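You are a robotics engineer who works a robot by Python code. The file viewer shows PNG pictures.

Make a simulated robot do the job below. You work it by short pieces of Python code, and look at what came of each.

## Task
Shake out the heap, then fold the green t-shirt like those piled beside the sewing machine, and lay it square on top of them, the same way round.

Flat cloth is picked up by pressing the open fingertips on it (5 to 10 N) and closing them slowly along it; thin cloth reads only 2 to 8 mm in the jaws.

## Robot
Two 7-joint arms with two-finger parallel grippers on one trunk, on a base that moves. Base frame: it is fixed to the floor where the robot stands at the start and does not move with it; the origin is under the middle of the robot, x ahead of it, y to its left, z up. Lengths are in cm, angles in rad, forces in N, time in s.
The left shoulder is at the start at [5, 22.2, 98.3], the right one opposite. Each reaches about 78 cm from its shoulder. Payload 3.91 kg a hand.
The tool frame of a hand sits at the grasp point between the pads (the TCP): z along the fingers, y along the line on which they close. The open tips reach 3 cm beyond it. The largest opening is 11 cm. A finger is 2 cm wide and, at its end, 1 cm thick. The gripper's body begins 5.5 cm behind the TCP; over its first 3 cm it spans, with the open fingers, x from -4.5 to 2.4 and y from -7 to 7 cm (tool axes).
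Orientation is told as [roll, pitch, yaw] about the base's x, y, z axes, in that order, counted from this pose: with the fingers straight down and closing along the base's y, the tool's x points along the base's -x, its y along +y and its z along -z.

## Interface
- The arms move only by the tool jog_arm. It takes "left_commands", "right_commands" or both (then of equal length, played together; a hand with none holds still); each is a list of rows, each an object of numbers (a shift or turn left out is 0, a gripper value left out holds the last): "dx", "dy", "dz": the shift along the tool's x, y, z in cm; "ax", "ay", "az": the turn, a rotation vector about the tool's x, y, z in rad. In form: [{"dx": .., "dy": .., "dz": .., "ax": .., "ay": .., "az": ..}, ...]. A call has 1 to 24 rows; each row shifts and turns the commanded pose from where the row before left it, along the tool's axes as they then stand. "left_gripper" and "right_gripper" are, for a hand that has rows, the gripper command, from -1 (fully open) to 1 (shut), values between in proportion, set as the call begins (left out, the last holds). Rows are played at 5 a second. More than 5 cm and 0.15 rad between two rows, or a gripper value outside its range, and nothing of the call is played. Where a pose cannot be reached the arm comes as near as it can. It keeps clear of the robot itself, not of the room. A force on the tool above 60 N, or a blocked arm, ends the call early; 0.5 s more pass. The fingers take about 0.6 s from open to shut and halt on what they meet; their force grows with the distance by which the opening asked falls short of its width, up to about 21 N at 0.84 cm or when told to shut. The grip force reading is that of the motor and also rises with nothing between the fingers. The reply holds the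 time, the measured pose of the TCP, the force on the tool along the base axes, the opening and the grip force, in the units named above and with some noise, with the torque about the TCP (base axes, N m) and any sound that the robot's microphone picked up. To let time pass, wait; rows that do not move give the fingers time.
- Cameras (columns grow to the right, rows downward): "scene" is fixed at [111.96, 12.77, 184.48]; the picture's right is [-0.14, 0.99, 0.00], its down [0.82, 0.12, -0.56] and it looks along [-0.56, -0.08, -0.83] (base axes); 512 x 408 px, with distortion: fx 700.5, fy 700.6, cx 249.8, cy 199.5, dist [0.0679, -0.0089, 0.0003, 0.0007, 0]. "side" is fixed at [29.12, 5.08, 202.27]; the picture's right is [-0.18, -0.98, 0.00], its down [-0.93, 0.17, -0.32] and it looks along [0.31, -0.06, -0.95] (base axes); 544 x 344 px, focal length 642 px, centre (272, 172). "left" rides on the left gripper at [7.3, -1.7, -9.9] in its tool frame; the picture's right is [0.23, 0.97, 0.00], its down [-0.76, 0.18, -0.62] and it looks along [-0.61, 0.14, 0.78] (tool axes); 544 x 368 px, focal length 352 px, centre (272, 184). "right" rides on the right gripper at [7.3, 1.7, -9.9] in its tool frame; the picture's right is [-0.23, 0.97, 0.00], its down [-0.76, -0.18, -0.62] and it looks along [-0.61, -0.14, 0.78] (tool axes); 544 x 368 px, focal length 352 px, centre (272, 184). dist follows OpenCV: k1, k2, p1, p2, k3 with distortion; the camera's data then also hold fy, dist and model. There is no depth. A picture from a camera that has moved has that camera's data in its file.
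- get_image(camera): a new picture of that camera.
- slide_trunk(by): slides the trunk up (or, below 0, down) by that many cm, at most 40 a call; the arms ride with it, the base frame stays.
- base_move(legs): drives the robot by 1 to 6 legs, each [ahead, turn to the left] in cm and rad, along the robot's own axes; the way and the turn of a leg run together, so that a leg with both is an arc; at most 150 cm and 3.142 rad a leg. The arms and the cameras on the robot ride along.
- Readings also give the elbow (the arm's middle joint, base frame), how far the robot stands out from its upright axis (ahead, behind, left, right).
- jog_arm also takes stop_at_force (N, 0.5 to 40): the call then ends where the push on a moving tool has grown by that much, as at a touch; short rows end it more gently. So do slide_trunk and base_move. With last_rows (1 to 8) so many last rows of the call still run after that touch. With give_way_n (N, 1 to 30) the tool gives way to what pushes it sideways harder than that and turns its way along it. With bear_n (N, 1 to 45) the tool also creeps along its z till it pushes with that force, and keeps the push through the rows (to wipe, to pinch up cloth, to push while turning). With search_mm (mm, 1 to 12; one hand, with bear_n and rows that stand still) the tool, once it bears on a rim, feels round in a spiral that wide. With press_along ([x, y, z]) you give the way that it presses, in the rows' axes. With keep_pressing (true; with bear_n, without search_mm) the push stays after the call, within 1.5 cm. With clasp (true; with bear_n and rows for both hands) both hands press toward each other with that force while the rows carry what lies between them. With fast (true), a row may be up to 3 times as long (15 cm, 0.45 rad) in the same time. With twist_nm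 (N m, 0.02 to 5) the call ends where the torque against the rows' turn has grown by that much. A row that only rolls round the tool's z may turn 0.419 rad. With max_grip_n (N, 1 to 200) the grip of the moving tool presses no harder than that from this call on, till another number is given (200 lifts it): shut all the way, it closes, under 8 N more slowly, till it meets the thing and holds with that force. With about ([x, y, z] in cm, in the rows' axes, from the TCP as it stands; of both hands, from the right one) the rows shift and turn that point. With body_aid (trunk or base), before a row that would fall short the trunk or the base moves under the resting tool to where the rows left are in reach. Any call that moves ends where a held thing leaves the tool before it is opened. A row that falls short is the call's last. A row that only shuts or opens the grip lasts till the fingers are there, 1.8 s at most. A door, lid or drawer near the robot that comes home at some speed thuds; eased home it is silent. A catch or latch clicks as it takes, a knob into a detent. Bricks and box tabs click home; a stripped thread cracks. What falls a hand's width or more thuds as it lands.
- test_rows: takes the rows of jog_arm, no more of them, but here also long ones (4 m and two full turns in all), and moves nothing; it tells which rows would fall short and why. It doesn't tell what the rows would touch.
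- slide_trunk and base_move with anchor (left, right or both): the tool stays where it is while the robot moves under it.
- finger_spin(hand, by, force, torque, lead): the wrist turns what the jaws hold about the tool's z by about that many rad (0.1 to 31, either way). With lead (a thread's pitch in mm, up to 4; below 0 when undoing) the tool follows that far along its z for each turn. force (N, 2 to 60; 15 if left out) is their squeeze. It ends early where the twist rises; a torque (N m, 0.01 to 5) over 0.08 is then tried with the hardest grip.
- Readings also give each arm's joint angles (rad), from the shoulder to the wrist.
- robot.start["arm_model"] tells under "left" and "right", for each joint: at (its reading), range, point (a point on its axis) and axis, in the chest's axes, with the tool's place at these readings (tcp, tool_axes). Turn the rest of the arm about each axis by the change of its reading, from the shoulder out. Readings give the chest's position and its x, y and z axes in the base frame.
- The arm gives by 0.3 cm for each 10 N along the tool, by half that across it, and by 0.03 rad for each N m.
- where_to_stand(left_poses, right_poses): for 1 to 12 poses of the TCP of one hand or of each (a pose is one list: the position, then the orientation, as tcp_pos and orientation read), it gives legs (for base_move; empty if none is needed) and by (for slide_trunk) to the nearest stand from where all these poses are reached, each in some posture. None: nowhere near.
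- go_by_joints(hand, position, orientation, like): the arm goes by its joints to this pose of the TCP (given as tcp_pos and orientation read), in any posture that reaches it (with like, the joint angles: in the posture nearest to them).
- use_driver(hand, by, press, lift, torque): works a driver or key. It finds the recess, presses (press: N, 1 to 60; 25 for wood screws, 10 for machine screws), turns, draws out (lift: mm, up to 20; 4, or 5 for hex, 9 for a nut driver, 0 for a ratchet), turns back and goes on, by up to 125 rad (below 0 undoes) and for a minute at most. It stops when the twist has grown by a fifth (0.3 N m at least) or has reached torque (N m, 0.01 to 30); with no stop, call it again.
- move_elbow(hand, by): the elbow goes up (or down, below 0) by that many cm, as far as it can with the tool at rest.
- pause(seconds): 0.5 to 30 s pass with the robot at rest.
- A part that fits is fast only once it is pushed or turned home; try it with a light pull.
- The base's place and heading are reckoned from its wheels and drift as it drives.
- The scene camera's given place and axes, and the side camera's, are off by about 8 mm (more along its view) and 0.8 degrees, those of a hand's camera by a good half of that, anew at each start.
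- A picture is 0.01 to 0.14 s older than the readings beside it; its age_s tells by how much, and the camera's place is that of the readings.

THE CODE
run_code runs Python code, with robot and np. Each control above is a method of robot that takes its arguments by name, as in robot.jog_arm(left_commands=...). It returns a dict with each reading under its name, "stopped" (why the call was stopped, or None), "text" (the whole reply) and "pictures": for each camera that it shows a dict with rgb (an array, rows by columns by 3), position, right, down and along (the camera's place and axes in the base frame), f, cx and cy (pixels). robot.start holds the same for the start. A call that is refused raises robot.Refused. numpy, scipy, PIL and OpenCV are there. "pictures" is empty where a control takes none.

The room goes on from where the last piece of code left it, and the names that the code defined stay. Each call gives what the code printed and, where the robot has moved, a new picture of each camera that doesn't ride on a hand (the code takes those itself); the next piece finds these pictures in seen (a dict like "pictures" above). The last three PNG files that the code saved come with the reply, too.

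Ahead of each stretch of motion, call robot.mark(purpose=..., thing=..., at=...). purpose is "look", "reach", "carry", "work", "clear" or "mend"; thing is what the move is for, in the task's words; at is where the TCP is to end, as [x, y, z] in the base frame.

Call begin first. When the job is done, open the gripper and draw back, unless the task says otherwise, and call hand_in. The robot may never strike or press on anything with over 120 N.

Request:
begin()

```text
The code runs in /workdir/runs/start0.
t: 0.0
left_tcp_pos: [30.31, 15.77, 110.41]
left_orientation: [-0.002, 0.0, 0.0]
left_wrist_force: [0.0, 0.0, 0.0]
left_torque: [0.0, 0.0, 0.0]
left_grip_width: 10.99
left_grasp_force: 0.0
left_joint angles: [2.751, 0.653, -1.957, 1.751, -0.62, 1.812, -2.11]
left_elbow: [15.1, 38.8, 120.9]
right_tcp_pos: [30.61, -15.14, 104.44]
right_orientation: [0.0, 0.0, 0.0]
right_wrist_force: [0.0, 0.0, 0.0]
right_torque: [0.0, 0.0, 0.0]
right_grip_width: 10.99
right_grasp_force: 0.0
right_joint angles: [2.609, 0.719, -1.89, 1.934, -0.728, 1.695, -2.0]
right_elbow: [17.6, -40.4, 118.4]
trunk travel left (down, up): [-22.5, 25.7]
robot x, y, heading: [-0.23, -0.16, -0.002]
stands out: [35.0, 29.0, 46.0, 47.0]
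chest position: [0.0, -0.0, 98.35]
chest axes: [[1.0, 0.0, 0.0], [0.0, 1.0, 0.0], [0.0, 0.0, 1.0]]
at 0 s; pictures: scene, side
```

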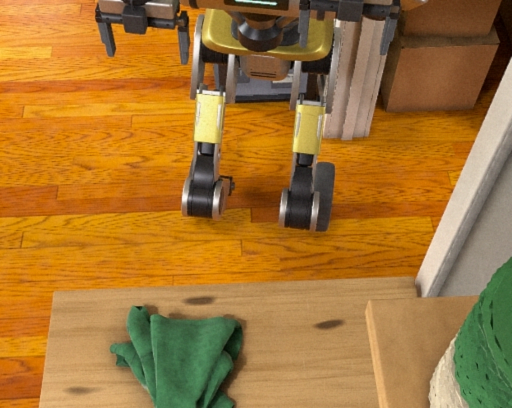

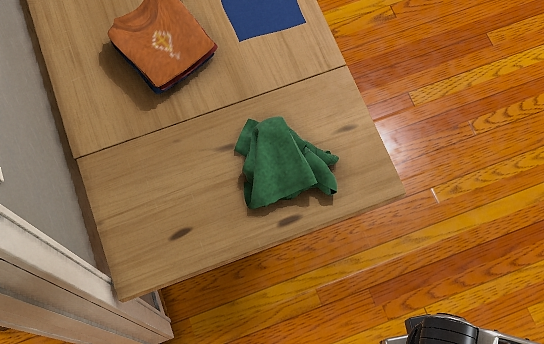

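```python
from PIL import Image
import cv2, json
print(robot.start.keys())
print(robot.start['text'])
for k,p in robot.start['pictures'].items():
    print(k,{a:b for a,b in p.items() if a!='rgb'})
print(robot.start['arm_model'])
def save(img,name,scale=1):
    im=Image.fromarray(np.asarray(img).astype(np.uint8))
    if scale!=1: im=im.resize((int(im.width*scale),int(im.height*scale)),Image.LANCZOS)
    im.save(name)
P={}
for c in ['left','right','scene','side']:
    r=robot.get_image(camera=c)
    P[c]=r['pictures'][c]
    print(c,{a:b for a,b in P[c].items() if a!='rgb'})
save(P['side']['rgb'],'side.png',2.5)
save(P['left']['rgb'],'l.png',2)
save(P['right']['rgb'],'r.png',2)
```

```text
dict_keys(['stopped', 'text', 't', 'left_tcp_pos', 'left_orientation', 'left_wrist_force', 'left_torque', 'left_grip_width', 'left_grasp_force', 'left_joint angles', 'left_elbow', 'right_tcp_pos', 'right_orientation', 'right_wrist_force', 'right_torque', 'right_grip_width', 'right_grasp_force', 'right_joint angles', 'right_elbow', 'trunk travel left (down, up)', 'robot x, y, heading', 'stands out', 'chest position', 'chest axes', 'pictures', 'arm_model'])
t: 0.0
left_tcp_pos: [30.31, 15.77, 110.41]
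left_orientation: [-0.002, 0.0, 0.0]
left_wrist_force: [0.0, 0.0, 0.0]
left_torque: [0.0, 0.0, 0.0]
left_grip_width: 10.99
left_grasp_force: 0.0
left_joint angles: [2.751, 0.653, -1.957, 1.751, -0.62, 1.812, -2.11]
left_elbow: [15.1, 38.8, 120.9]
right_tcp_pos: [30.61, -15.14, 104.44]
right_orientation: [0.0, 0.0, 0.0]
right_wrist_force: [0.0, 0.0, 0.0]
right_torque: [0.0, 0.0, 0.0]
right_grip_width: 10.99
right_grasp_force: 0.0
right_joint angles: [2.609, 0.719, -1.89, 1.934, -0.728, 1.695, -2.0]
right_elbow: [17.6, -40.4, 118.4]
trunk travel left (down, up): [-22.5, 25.7]
robot x, y, heading: [-0.23, -0.16, -0.002]
stands out: [35.0, 29.0, 46.0, 47.0]
chest position: [0.0, -0.0, 98.35]
chest axes: [[1.0, 0.0, 0.0], [0.0, 1.0, 0.0], [0.0, 0.0, 1.0]]
scene {'position': array([111.96,  12.77, 184.48]), 'right': array([-0.1448,  0.9895,  0.    ]), 'down': array([ 0.8176,  0.1197, -0.5632]), 'along': array([-0.5572, -0.0816, -0.8263]), 'f': 700.5, 'cx': 249.8, 'cy': 199.5, 'fy': 700.6, 'dist': array([ 0.0679, -0.0089,  0.0003,  0.0007,  0.    ]), 'model': 'radial', 'age_s': 0.06}
right {'position': array([ 23.29, -13.41, 114.29]), 'right': array([2.283e-01, 9.736e-01, 3.000e-04]), 'down': array([ 0.7613, -0.1786,  0.6233]), 'along': array([ 0.607 , -0.1421, -0.782 ]), 'f': 352.1, 'cx': 272.0, 'cy': 184.0, 'age_s': 0.032}
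left {'position': array([ 22.84,  14.17, 120.33]), 'right': array([-0.227 ,  0.9739, -0.0012]), 'down': array([0.7621, 0.1784, 0.6224]), 'along': array([ 0.6065,  0.1404, -0.7827]), 'f': 352.1, 'cx': 272.0, 'cy': 184.0, 'age_s': 0.027}
side {'position': array([ 29.12,   5.08, 202.27]), 'right': array([-0.181 , -0.9835,  0.    ]), 'down': array([-0.9324,  0.1715, -0.3182]), 'along': array([ 0.313 , -0.0576, -0.948 ]), 'f': 641.9, 'cx': 272.0, 'cy': 172.0, 'age_s': 0.1}
{'left': {'at': [2.74994, 0.65345, -1.95669, 1.75126, -0.62012, 1.81148, -2.1101], 'range': [[-1.15192, 2.96706], [-0.40143, 2.56563], [-2.56563, 2.56563], [0.03491, 2.51327], [-2.86234, 2.86234], [-2.00713, 2.00713], [-3.00197, 3.00197]], 'point': [[5.0, 15.78, 0.0], [5.0, 22.22, 0.0], [7.71, 27.65, 6.55], [15.15, 38.85, 22.59], [20.55, 32.1, 26.38], [30.33, 15.8, 31.06], [30.32, 15.79, 25.56]], 'axis': [[0.0, -1.0, 0.0], [-0.9243, 0.0, 0.3818], [-0.3031, -0.608, -0.7338], [0.769, 0.2988, -0.5652], [-0.4993, 0.8327, -0.2392], [0.8578, 0.514, -0.0012], [0.0006, 0.0013, 1.0]], 'slides': [False, False, False, False, False, False, False], 'tcp': [30.31, 15.77, 12.06], 'tool_axes': [[-1.0, -0.0006, 0.0006], [-0.0006, 1.0, -0.0013], [-0.0006, -0.0013, -1.0]]}, 'right': {'at': [2.60874, 0.71908, -1.89037, 1.93417, -0.7285, 1.69454, -2.00085], 'range': [[-1.15192, 2.96706], [-0.40143, 2.56563], [-2.56563, 2.56563], [0.03491, 2.51327], [-2.86234, 2.86234], [-2.00713, 2.00713], [-3.00197, 3.00197]], 'point': [[5.0, -15.78, 0.0], [5.0, -22.22, 0.0], [8.41, -28.1, 5.79], [17.55, -40.4, 20.05], [22.5, -32.81, 22.67], [30.61, -15.15, 25.1], [30.61, -15.15, 19.6]], 'axis': [[0.0, -1.0, 0.0], [0.8614, 0.0, -0.508], [0.3822, -0.6586, 0.6481], [-0.7126, 0.2364, 0.6605], [0.414, 0.9018, 0.1239], [-0.9088, 0.4172, -0.0001], [0.0003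, 0.0004, -1.0]], 'slides': [False, False, False, False, False, False, False], 'tcp': [30.61, -15.14, 6.1], 'tool_axes': [[-1.0, 0.0004, -0.0003], [0.0004, 1.0, 0.0004], [0.0003, 0.0004, -1.0]]}}
left {'position': array([ 22.84,  14.17, 120.33]), 'right': array([-0.227 ,  0.9739, -0.0012]), 'down': array([0.7621, 0.1784, 0.6224]), 'along': array([ 0.6065,  0.1404, -0.7827]), 'f': 352.1, 'cx': 272.0, 'cy': 184.0, 'age_s': 0.027}
right {'position': array([ 23.29, -13.41, 114.29]), 'right': array([2.283e-01, 9.736e-01, 3.000e-04]), 'down': array([ 0.7613, -0.1786,  0.6233]), 'along': array([ 0.607 , -0.1421, -0.782 ]), 'f': 352.1, 'cx': 272.0, 'cy': 184.0, 'age_s': 0.032}
scene {'position': array([111.96,  12.77, 184.48]), 'right': array([-0.1448,  0.9895,  0.    ]), 'down': array([ 0.8176,  0.1197, -0.5632]), 'along': array([-0.5572, -0.0816, -0.8263]), 'f': 700.5, 'cx': 249.8, 'cy': 199.5, 'fy': 700.6, 'dist': array([ 0.0679, -0.0089,  0.0003,  0.0007,  0.    ]), 'model': 'radial', 'age_s': 0.06}
side {'position': array([ 29.12,   5.08, 202.27]), 'right': array([-0.181 , -0.9835,  0.    ]), 'down': array([-0.9324,  0.1715, -0.3182]), 'along': array([ 0.313 , -0.0576, -0.948 ]), 'f': 641.9, 'cx': 272.0, 'cy': 172.0, 'age_s': 0.1}
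at 0 s; pictures: side.png, l.png, r.png
```

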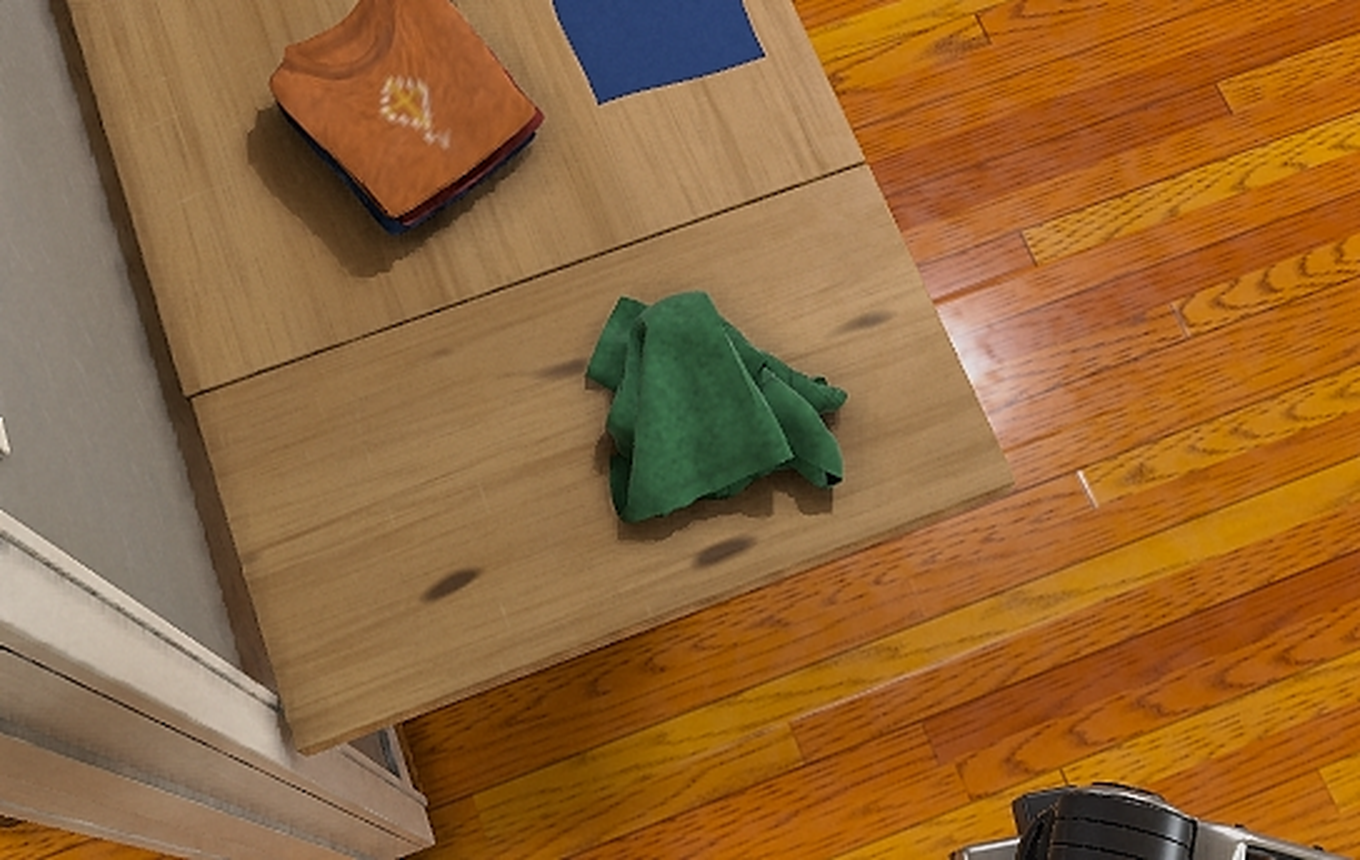

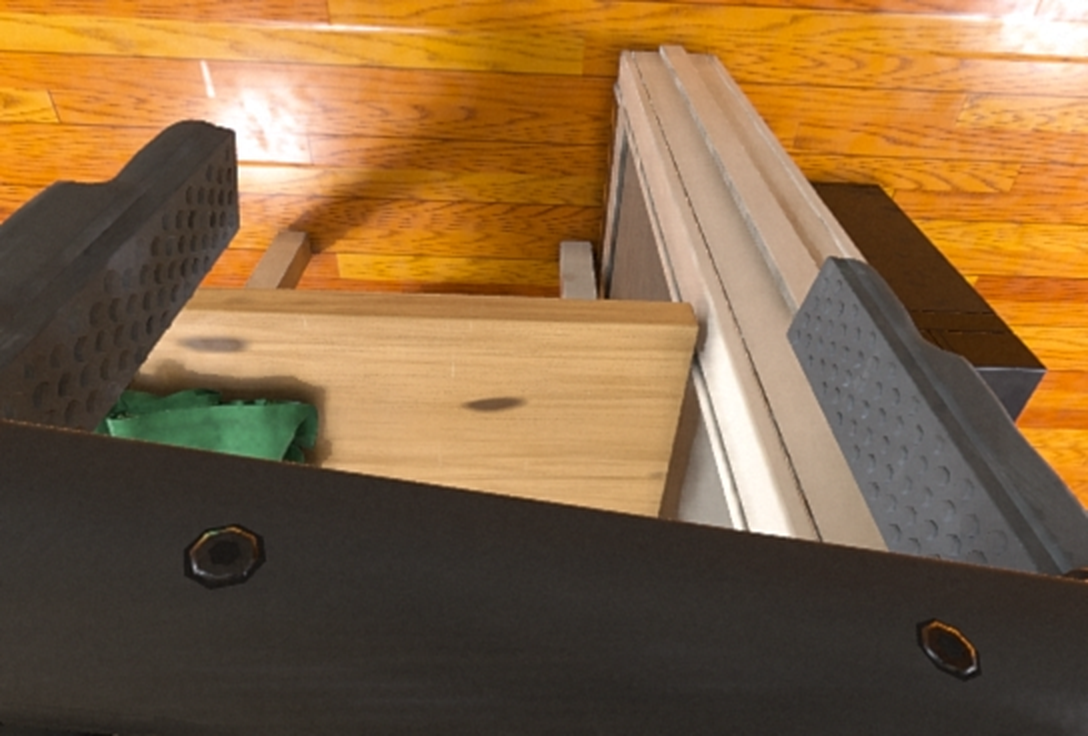

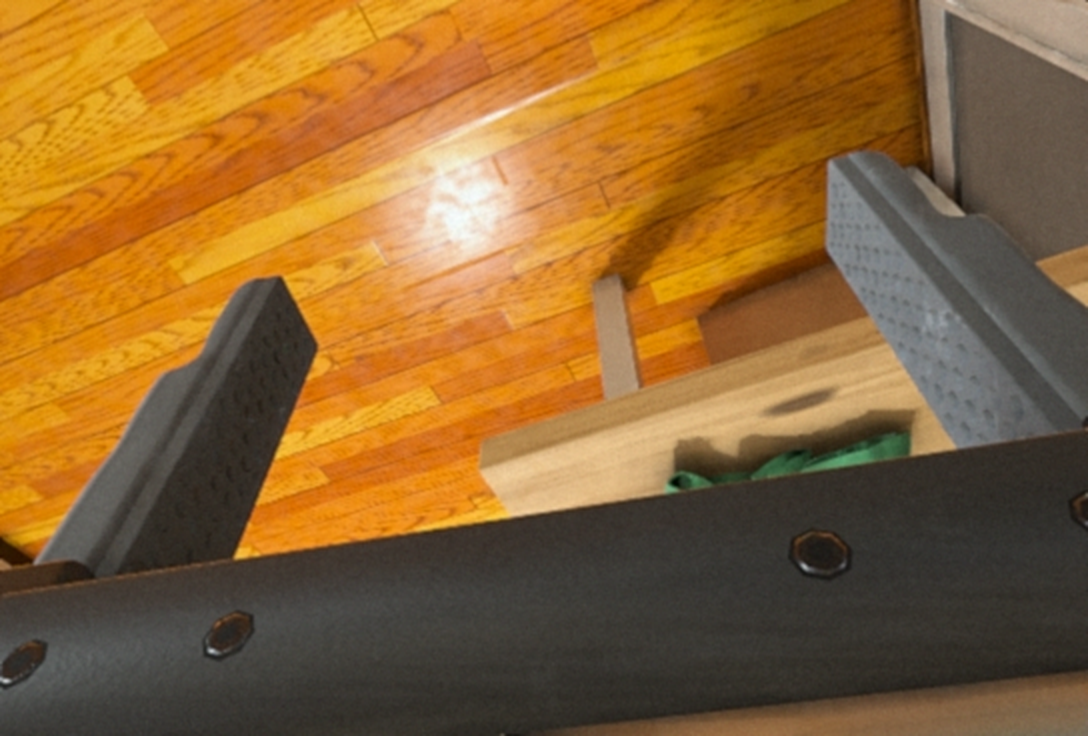

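```python
def ray(p,u,v):
    f=p['f']; fy=p.get('fy',f)
    if 'dist' in p:
        K=np.array([[f,0,p['cx']],[0,fy,p['cy']],[0,0,1]])
        x,y=cv2.undistortPoints(np.array([[[u,v]]],float),K,np.array(p['dist'],float))[0,0]
    else:
        x,y=(u-p['cx'])/f,(v-p['cy'])/fy
    d=np.array(p['along'])+x*np.array(p['right'])+y*np.array(p['down'])
    return np.array(p['position'],float),d/np.linalg.norm(d)
def hit(p,u,v,z):
    o,d=ray(p,u,v); return o+d*(z-o[2])/d[2]
def proj(p,X):
    X=np.asarray(X,float); d=X-np.array(p['position'])
    z=d@np.array(p['along']); x=d@np.array(p['right'])/z; y=d@np.array(p['down'])/z
    if 'dist' in p:
        k1,k2,p1,p2,k3=p['dist']; r2=x*x+y*y; c=1+k1*r2+k2*r2*r2+k3*r2**3
        x,y=x*c+2*p1*x*y+p2*(r2+2*x*x), y*c+p1*(r2+2*y*y)+2*p2*x*y
    return np.stack([p['cx']+p['f']*x,p['cy']+p.get('fy',p['f'])*y],-1)
def tri(obs):
    A=np.zeros((3,3));b=np.zeros(3);R=[]
    for p,u,v in obs:
        o,d=ray(p,u,v);M=np.eye(3)-np.outer(d,d);A+=M;b+=M@o;R.append((o,M))
    X=np.linalg.solve(A,b)
    return X,[round(float(np.linalg.norm(M@(X-o))),2) for o,M in R]
np.set_printoptions(precision=2,suppress=True)
sc,sd,L0,R0=P['scene'],P['side'],P['left'],P['right']
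print(tri([(sc,199,300),(sd,289,221)]))
print(tri([(sc,329,324),(sd,181,234)]))
print(tri([(sc,53,292),(sd,405,194)]))
print(tri([(sc,78,390),(sd,346,128)]))
print(tri([(sc,199,300),(sd,289,221),(L0,107,172),(R0,400,201)]))
print(tri([(L0,107,172),(R0,400,201)]))
print(tri([(sc,329,324),(sd,181,234),(L0,247,202)]))
save(sc['rgb'],'scene.png',2.5)
```

```text
(array([60.11, -3.91, 75.  ]), [0.25, 0.25])
(array([61.39, 18.33, 75.14]), [0.47, 0.47])
(array([ 61.71, -29.16,  74.01]), [0.07, 0.07])
(array([ 78.12, -19.94,  74.71]), [0.15, 0.15])
(array([60.28, -3.54, 76.11]), [0.31, 0.67, 0.29, 0.46])
(array([59.88, -3.24, 76.71]), [0.19, 0.19])
(array([61.56, 18.48, 75.98]), [0.32, 0.78, 0.5])
at 0 s; pictures: scene.png
```

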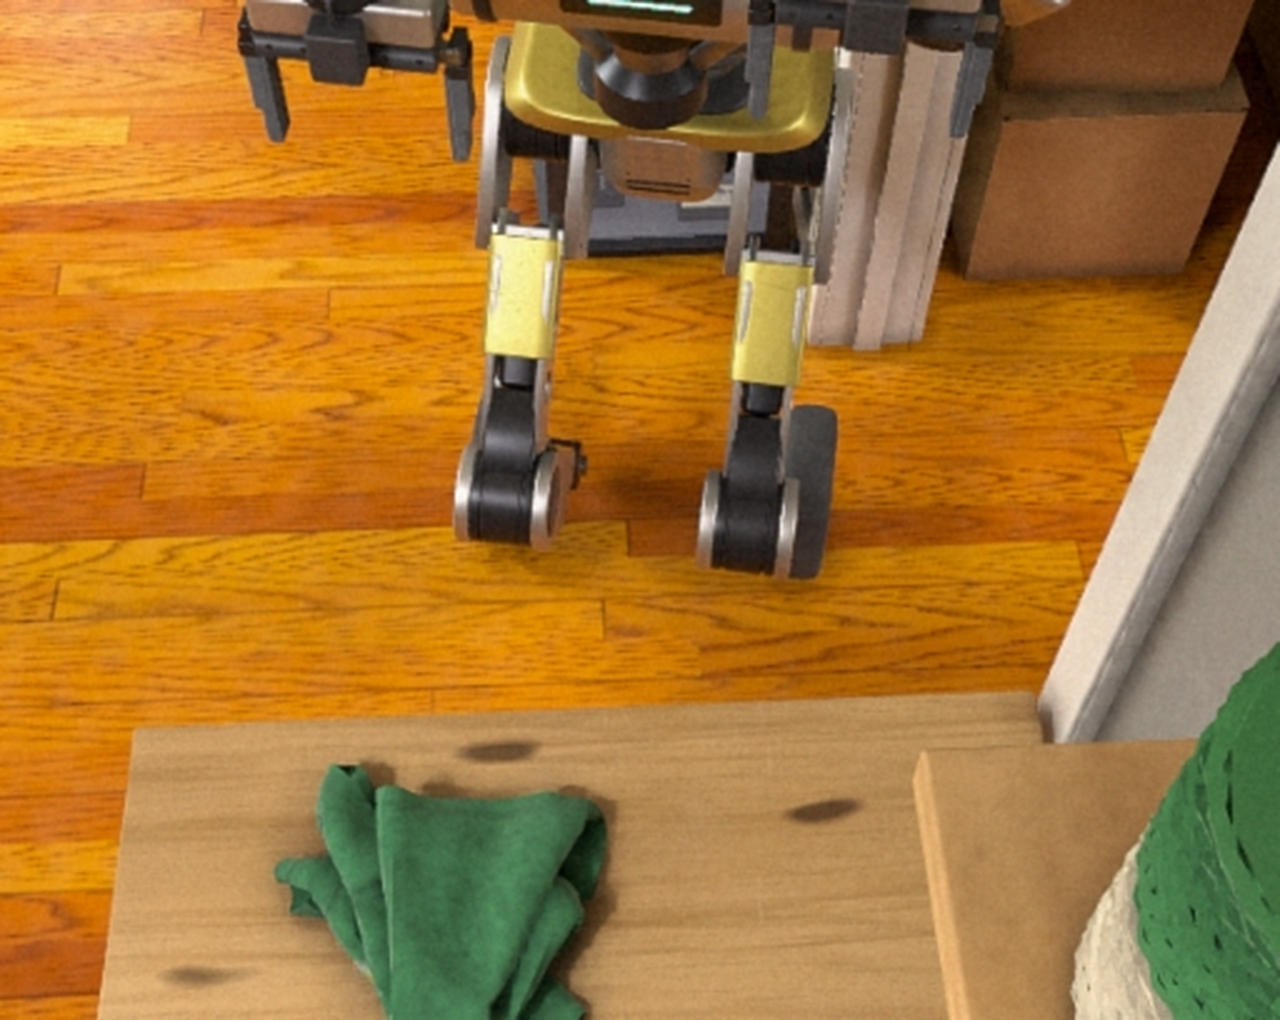

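```python
def ortho(p,z,x0=45,x1=135,y0=-45,y1=55,s=10,grid=True,step=10):
    xs=x1-(np.arange(int((x1-x0)*s))+.5)/s; ys=y1-(np.arange(int((y1-y0)*s))+.5)/s
    X,Y=np.meshgrid(xs,ys,indexing='ij')
    W=np.stack([X,Y,np.full_like(X,z)],-1)
    uv=proj(p,W).astype(np.float32)
    back=((W-np.array(p['position']))@np.array(p['along']))<=0
    uv[back]=-10
    im=cv2.remap(np.ascontiguousarray(p['rgb']),uv[...,0],uv[...,1],cv2.INTER_CUBIC)
    if grid:
        ov=im.copy()
        for x in range(int(np.ceil(x0/step))*step,int(x1)+1,step):
            r=int((x1-x)*s); cv2.line(ov,(0,r),(im.shape[1],r),(255,255,255),1)
        for y in range(int(np.ceil(y0/step))*step,int(y1)+1,step):
            c=int((y1-y)*s); cv2.line(ov,(c,0),(c,im.shape[0]),(255,255,255),1)
        im=cv2.addWeighted(im,.7,ov,.3,0)
        for x in range(int(np.ceil(x0/step))*step,int(x1)+1,step):
            r=int((x1-x)*s); cv2.putText(im,str(x),(2,r-2),0,.45,(255,255,0),1)
        for y in range(int(np.ceil(y0/step))*step,int(y1)+1,step):
            c=int((y1-y)*s); cv2.putText(im,str(y),(c+2,12),0,.45,(255,255,0),1)
    return im
save(ortho(sd,75),'o1.png'); save(ortho(sc,75),'o2.png')
save(cv2.resize(sd['rgb'][0:110,90:240],None,fx=7,fy=7,interpolation=cv2.INTER_CUBIC),'pile.png')
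for u,v in [(120,301),(405,194),(346,65),(76,158),(29,0),(317,0)]: print(hit(sd,u,v,75))
```

```text
[50.31 31.46 75.  ]
[ 61.44 -28.83  75.  ]
[ 92.77 -23.3   75.  ]
[81.68 37.4  75.  ]
[122.26  44.73  75.  ]
[110.28 -20.37  75.  ]
at 0 s; pictures: o1.png, o2.png, pile.png
```

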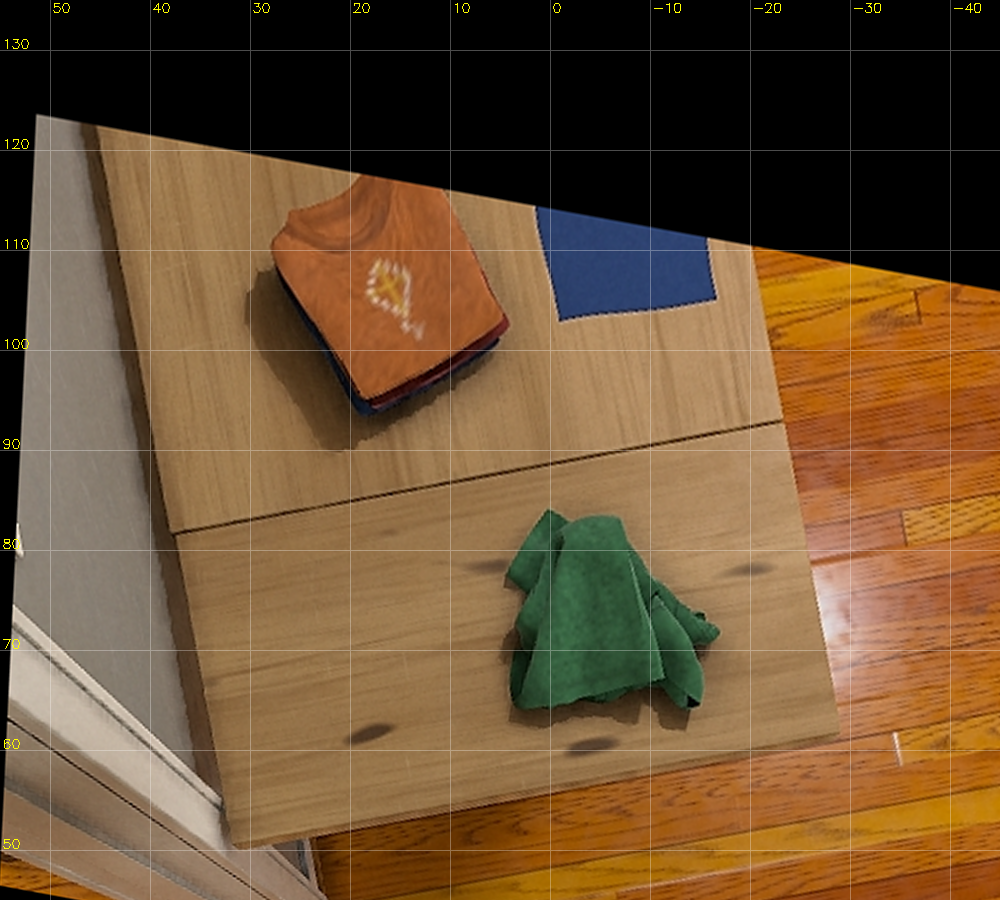

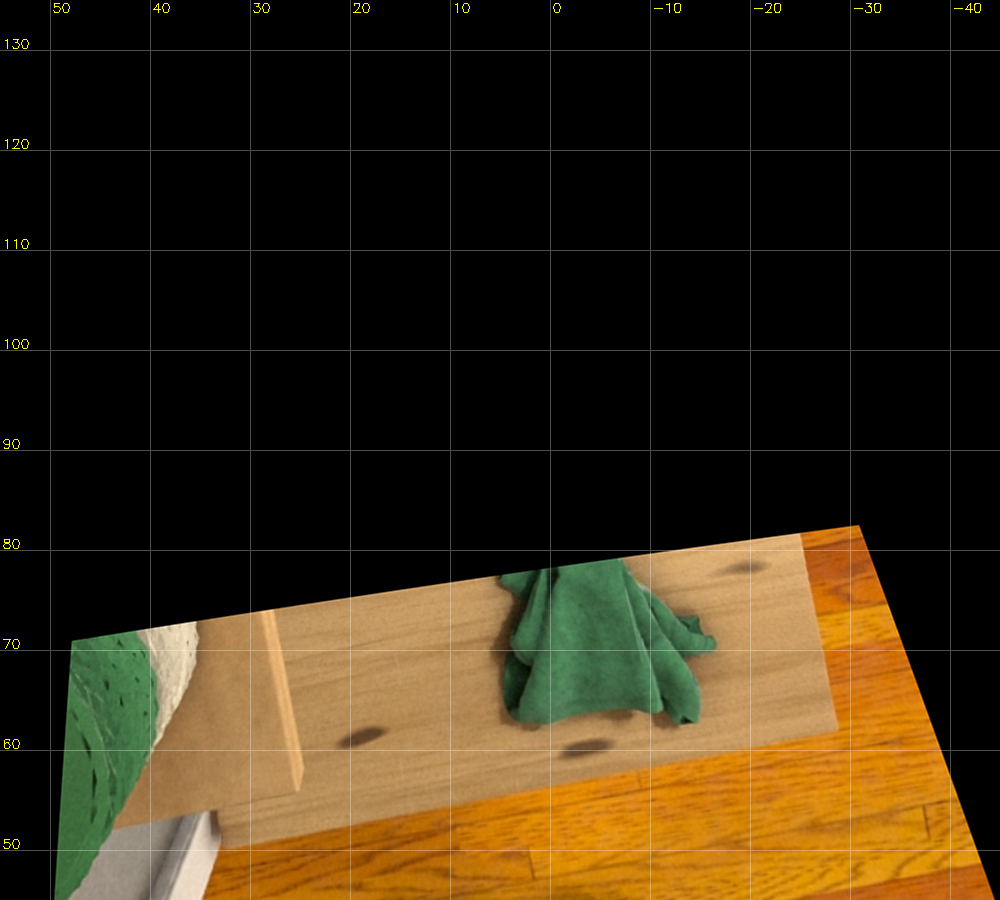

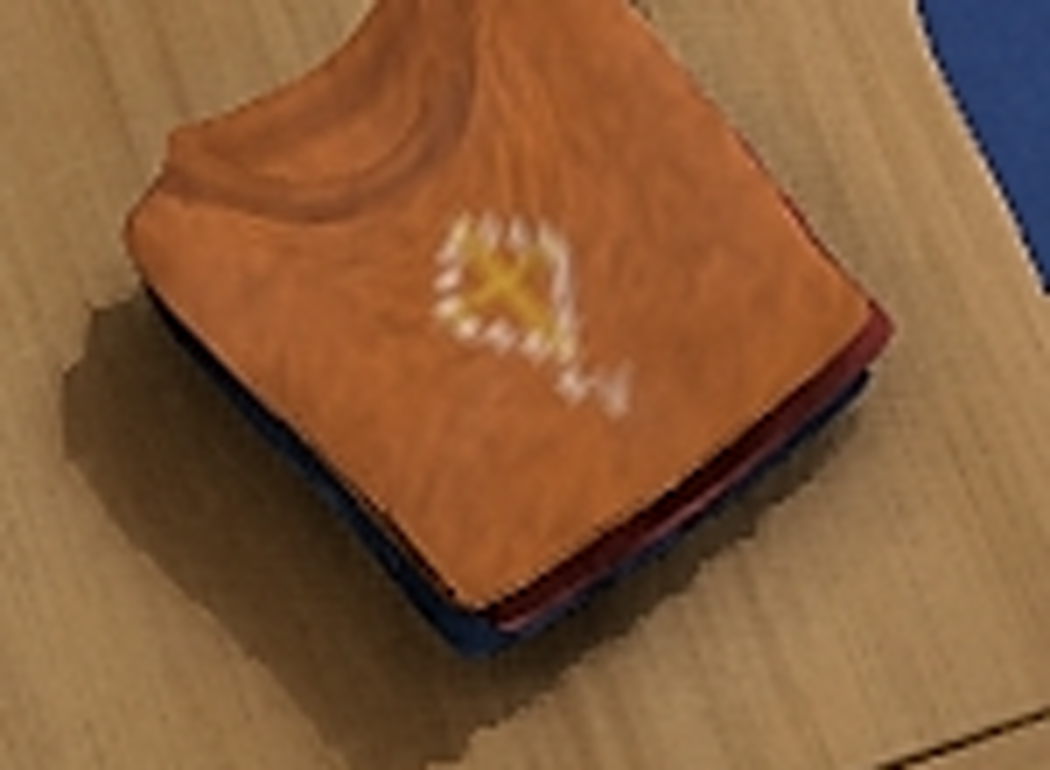

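```python
print('frame floor L0', [hit(L0,u,v,0) for u,v in [(311,26),(331,23),(357,27),(305,50),(408,92),(440,92)]])
print('frame floor side',[hit(sd,u,v,0) for u,v in [(173,336),(170,320),(160,290)]])
print('other frame', [hit(sc,u,v,0) for u,v in [(324,137),(368,137),(386,111),(473,109)]])
print('legs',[hit(L0,u,v,0) for u,v in [(146,117),(288,122)]],hit(R0,304,139,0))
print('knees',[hit(sc,u,v,50) for u,v in [(203,200),(300,210),(203,217),(300,229)]])
T0=np.array([61.5,-28.8]); th=np.arctan2(110.28-61.44,-20.37+28.83); th=np.pi/2-th
print(np.degrees(th), np.degrees(np.arctan2(61.44-50.31,31.46+28.83)))
th=np.radians(10.2)
U=np.array([np.cos(th),np.sin(th)]);V=np.array([-np.sin(th),np.cos(th)])
def uv(X): return np.array([(np.array(X[:2])-T0)@U,(np.array(X[:2])-T0)@V])
def xy(u,v): return T0+u*U+v*V
for u,v in [(311,26),(331,23),(357,27),(305,50)]: print(uv(hit(L0,u,v,0)))
print(uv(hit(L0,146,117,0)),uv(hit(L0,288,122,0)))
save(cv2.resize(sd['rgb'][105:225,220:350],None,fx=8,fy=8,interpolation=cv2.INTER_CUBIC),'h1.png')
save(cv2.resize(sc['rgb'][295:408,100:255],None,fx=7,fy=7,interpolation=cv2.INTER_CUBIC),'h2.png')
```

```text
frame floor L0 [array([49.96, 33.23,  0.  ]), array([47.64, 39.2 ,  0.  ]), array([46.88, 47.75,  0.  ]), array([57.67, 33.5 ,  0.  ]), array([63.51, 73.96,  0.  ]), array([60.88, 85.21,  0.  ])]
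frame floor side [array([49.3 , 32.18,  0.  ]), array([54.23, 32.45,  0.  ]), array([63.92, 34.33,  0.  ])]
other frame [array([-41.44,  15.71,   0.  ]), array([-43.56,  30.42,  -0.  ]), array([-56.09,  35.96,  -0.  ]), array([-61.18,  65.54,  -0.  ])]
legs [array([ 95.34, -18.17,  -0.  ]), array([85.14, 34.83,  0.  ])] [ 93.65 -17.49   0.  ]
knees [array([ 22.99, -11.24,  50.  ]), array([22.49, 11.33, 50.  ]), array([ 27.61, -10.39,  50.  ]), array([27.61, 11.87, 50.  ])]
9.827185921573404 10.4594849321494
[-0.37 63.09]
[-1.6  69.38]
[-0.83 77.93]
[ 7.27 61.99]
[35.19  4.47] [34.53 58.44]
at 0 s; pictures: h1.png, h2.png
```

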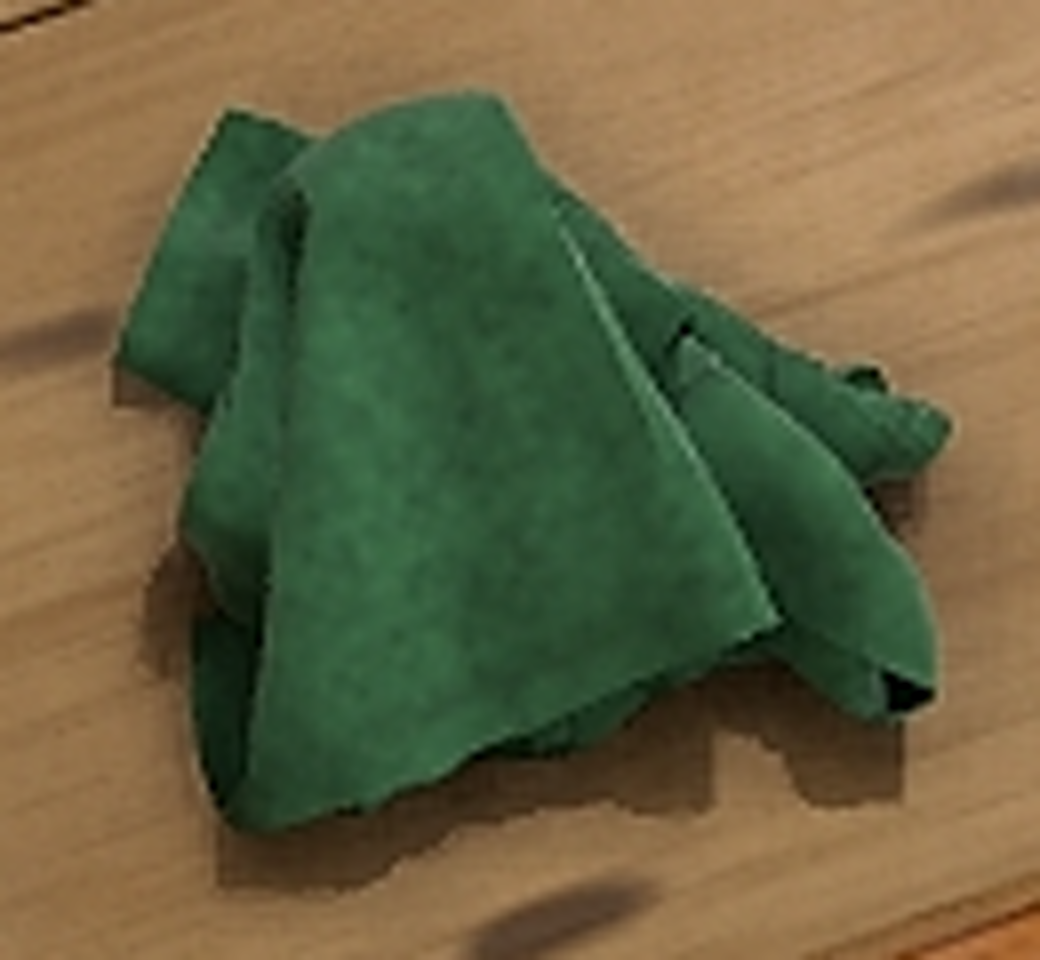

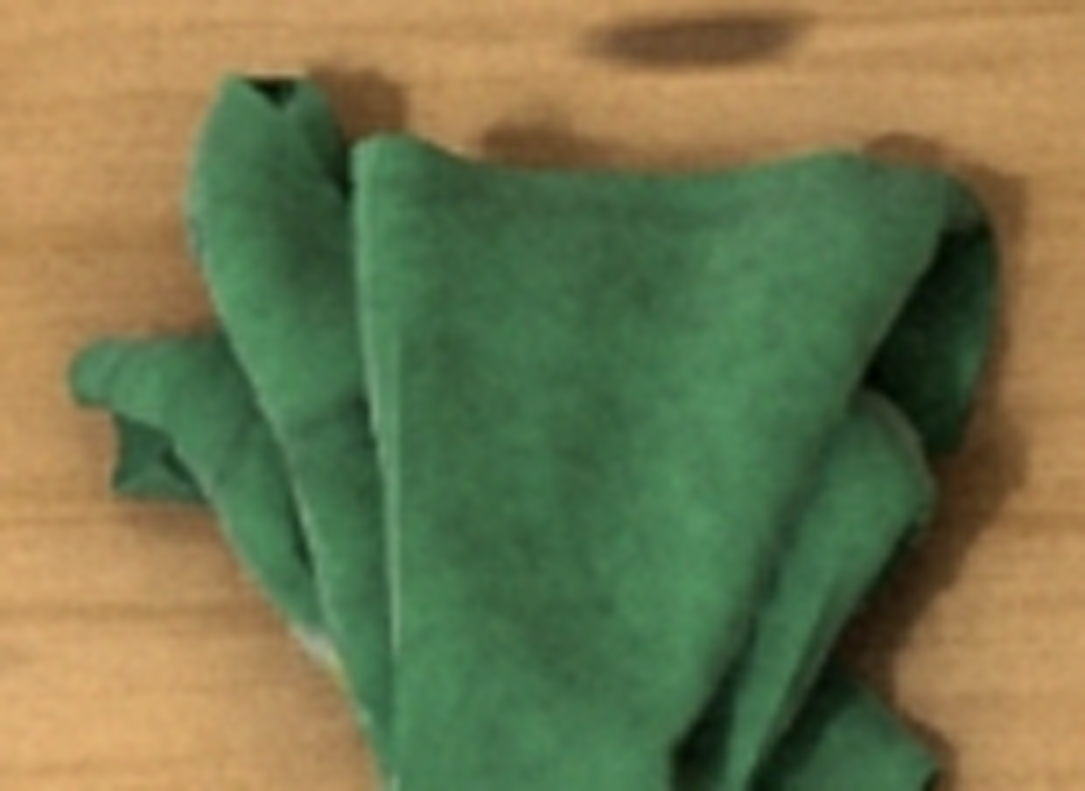

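```python
from scipy.spatial.transform import Rotation as Rot
from scipy.optimize import least_squares
def simlegs(legs,p0=(0,0,0),n=30):
    x,y,h=p0; out=[(x,y,h)]
    for a,t in legs:
        for i in range(n):
            x+=a/n*np.cos(h+t/n/2); y+=a/n*np.sin(h+t/n/2); h+=t/n; out.append((x,y,h))
    return np.array(out)
def bodypts(p,pts):
    c,s=np.cos(p[2]),np.sin(p[2]); return np.array(pts)@np.array([[c,s],[-s,c]])+p[:2]
goal=np.r_[xy(-27,16),np.radians(20)]
print(goal)
for a1 in [4,8,12,16]:
    f=lambda q: simlegs([[a1,q[0]],[q[1],q[2]]],(-.23,-.16,0))[-1]-goal
    q=least_squares(f,[-.9,25,1.2]).x
    tr=simlegs([[a1,q[0]],[q[1],q[2]]],(-.23,-.16,0))
    d=min(np.linalg.norm(bodypts(p,[[15.1,38.8]])[0]-[49,32]) for p in tr)-7.5
    d2=min(np.linalg.norm(bodypts(p,[[-29,15],[-29,-15]])-[-41,16],axis=1).min() for p in tr)
    kn=max(max(uv(k)[0] for k in bodypts(p,[[28,16],[28,-16]])) for p in tr)
    print(a1,q,'elbow clearance',d,'rear',d2,'knee u',kn)
```

```text
[ 32.09 -17.83   0.35]
4 [-1.31 37.33  1.66] elbow clearance 8.072761349585868 rear 11.827024139655755 knee u 3.3147731441943007
8 [-1.28 32.99  1.63] elbow clearance 7.441889349576202 rear 11.827024139655755 knee u 3.314773144198568
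12 [-1.24 28.65  1.59] elbow clearance 6.369982301661386 rear 11.827024139655755 knee u 3.3147731441942407
16 [-1.21 24.31  1.56] elbow clearance 5.336374937445921 rear 11.827024139655755 knee u 3.3147731441942243
at 0 s; pictures: none, as the robot has not moved
```

```python
for a1,a3 in [(0,0),(2,4),(3,8),(4,10),(0,10)]:
    f=lambda q: simlegs([[a1,q[0]],[q[1],0],[a3,q[2]]],(-.23,-.16,0))[-1]-goal
    q=least_squares(f,[-.6,25,1.]).x
    tr=simlegs([[a1,q[0]],[q[1],0],[a3,q[2]]],(-.23,-.16,0))
    d=min(np.linalg.norm(bodypts(p,[[15.1,38.8]])[0]-[49,32]) for p in tr)-7.5
    print(a1,a3,q,'elbow clearance',d)
```

```text
0 0 [-0.5  36.84  0.85] elbow clearance 3.493369664032979
2 4 [-0.56 31.4   0.91] elbow clearance 4.217287025510938
3 8 [-0.62 26.96  0.97] elbow clearance 4.896550512226625
4 10 [-0.66 24.26  1.01] elbow clearance 5.220840050032923
0 10 [-0.62 28.07  0.97] elbow clearance 5.303205491289452
at 0 s; pictures: none, as the robot has not moved
```

```python
f=lambda q: simlegs([[2,q[0]],[q[1],0],[11,q[2]]],(-.23,-.16,0))[-1]-goal
q=least_squares(f,[-.6,25,1.]).x; print(q)
robot.mark(purpose="reach",thing="green t-shirt heap",at=[55.5,7.5,110])
r=robot.base_move(legs=[[2,float(q[0])],[float(q[1]),0],[11,float(q[2])]])
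print(r['text'])
def snap(c):
    rr=robot.get_image(camera=c); return rr['pictures'][c]
L1,R1=snap('left'),snap('right')
def show(p,name,scale=2,flip=True):
    im=p['rgb'][::-1,::-1] if flip else p['rgb']
    save(im,name,scale)
show(L1,'l.png');show(R1,'r.png')
```

```text
[-0.66 25.3   1.01]
t: 6.3
left_tcp_pos: [55.28, 6.75, 110.39]
left_orientation: [-0.002, 0.0, 0.339]
left_wrist_force: [-2.2, -1.3, -0.7]
left_torque: [0.1, -0.11, 0.02]
left_grip_width: 10.99
left_grasp_force: 0.0
left_joint angles: [2.747, 0.654, -1.955, 1.752, -0.621, 1.812, -2.108]
left_elbow: [33.4, 23.5, 120.9]
right_tcp_pos: [65.82, -22.3, 104.42]
right_orientation: [0.0, 0.0, 0.337]
right_wrist_force: [0.6, 0.3, -0.2]
right_torque: [-0.26, 0.19, 0.02]
right_grip_width: 10.99
right_grasp_force: 0.0
right_joint angles: [2.606, 0.719, -1.888, 1.934, -0.73, 1.695, -2.0]
right_elbow: [61.9, -50.4, 118.4]
trunk travel left (down, up): [-22.5, 25.7]
robot x, y, heading: [31.73, -18.14, 0.336]
stands out: [35.0, 29.0, 46.0, 47.0]
chest position: [31.9, -18.17, 98.35]
chest axes: [[0.9435, 0.3313, 0.0001], [-0.3313, 0.9435, 0.0], [-0.0001, -0.0001, 1.0]]
at 6 s; pictures: scene, side, l.png, r.png
```

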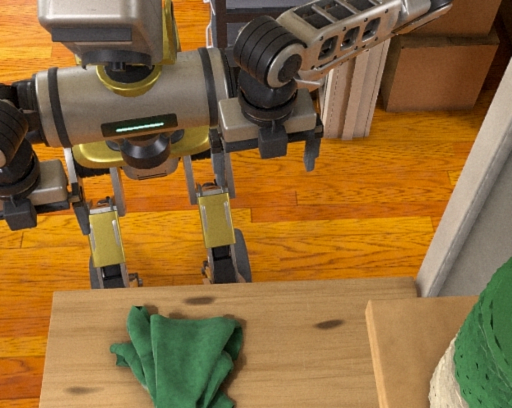

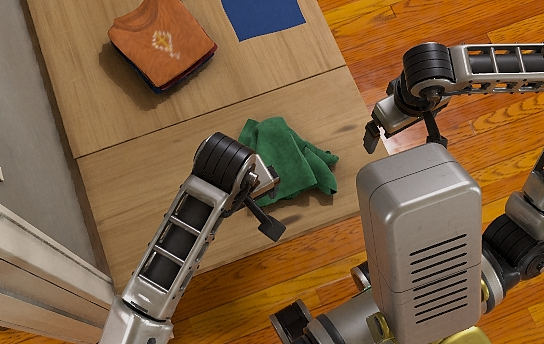

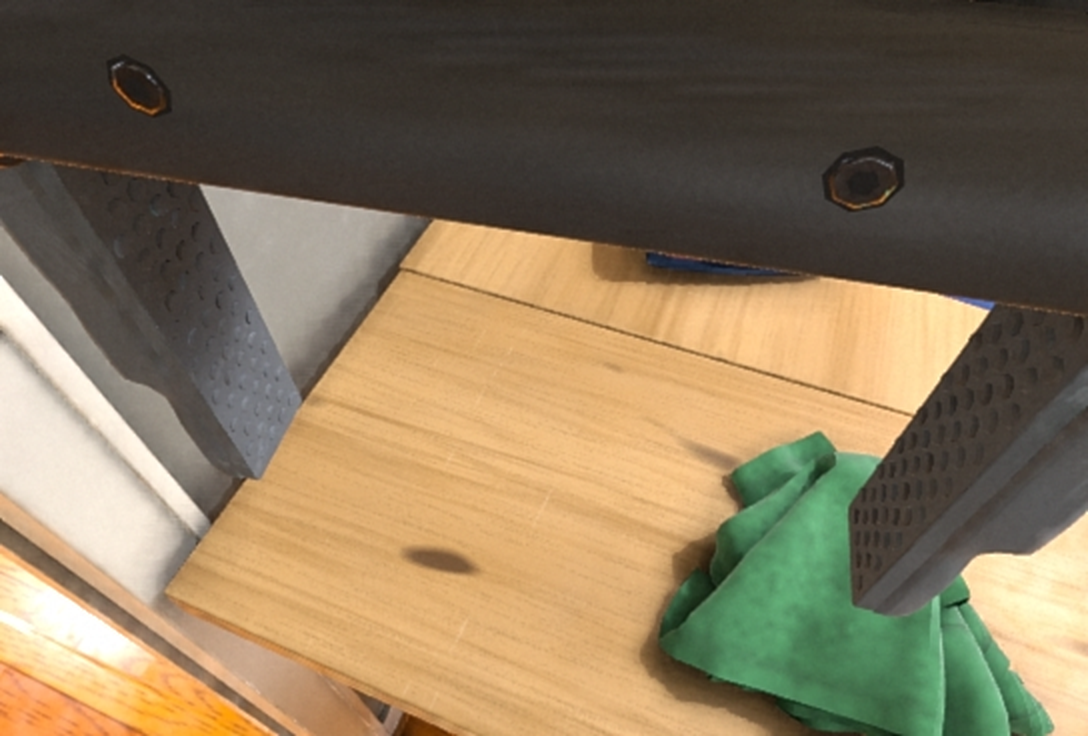

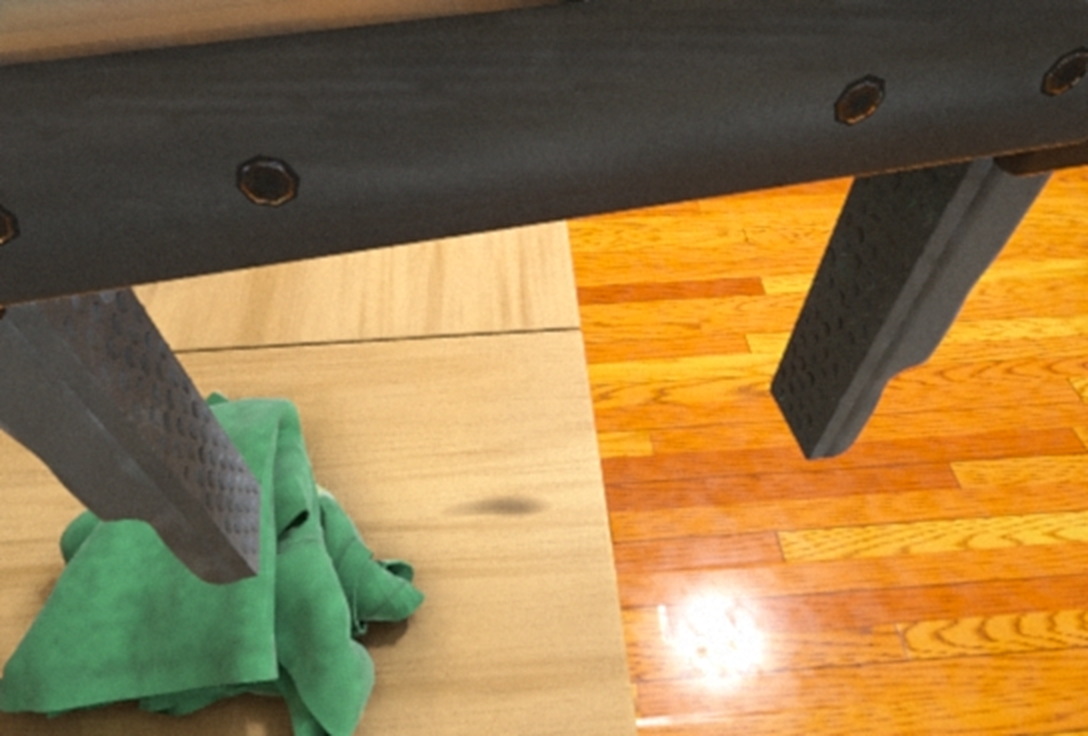

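```python
def crop(p,box,s=6,flip=False):
    im=p['rgb'][::-1,::-1] if flip else p['rgb']
    x0,y0,x1,y1=box
    return cv2.resize(np.ascontiguousarray(im[y0:y1,x0:x1]),None,fx=s,fy=s,interpolation=cv2.INTER_CUBIC)
def avg(c,n=6):
    ps=[snap(c) for i in range(n)]
    p=dict(ps[-1]); p['rgb']=np.mean([q['rgb'] for q in ps],0).round().astype(np.uint8); return p
def enh(im,lo=20,hi=190):
    g=im[...,1].astype(float); g=np.clip((g-lo)/(hi-lo),0,1)*255
    return g.astype(np.uint8)
L1,R1=avg('left'),avg('right')
save(crop(L1,(320,205,544,368),5,True),'l.png'); save(crop(R1,(0,185,230,368),5,True),'r.png')
def fl(u,v): return 543-u,367-v
print('hem corner',tri([(sc,151,315),(sd,317,183),(R1,*fl(138,339))]))
print('sleeve near',tri([(sc,134,306),(sd,332,195)]))
print('rightmost',tri([(sc,110,349),(sd,339,158),(R1,*fl(212,299))]))
print('far sleeve',tri([(sd,249,119),(L1,*fl(409,216)),(R1,*fl(107,196))]))
print('knot',tri([(sc,329,324),(sd,181,234),(L1,*fl(219,280))]), hit(L1,*fl(219,280),75),hit(R1,*fl(251,253),75))
```

```text
hem corner (array([ 65.88, -10.31,  79.87]), [0.28, 0.55, 0.36])
sleeve near (array([ 63.53, -13.85,  76.68]), [0.16, 0.16])
rightmost (array([ 71.28, -16.02,  77.12]), [0.37, 0.79, 0.65])
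far sleeve (array([82.57,  0.55, 78.15]), [0.39, 0.41, 0.04])
knot (array([61.34, 18.5 , 75.41]), [0.31, 0.66, 0.4]) [61.36 19.04 75.  ] [ 78.23 -18.47  75.  ]
at 6 s; pictures: l.png, r.png
```

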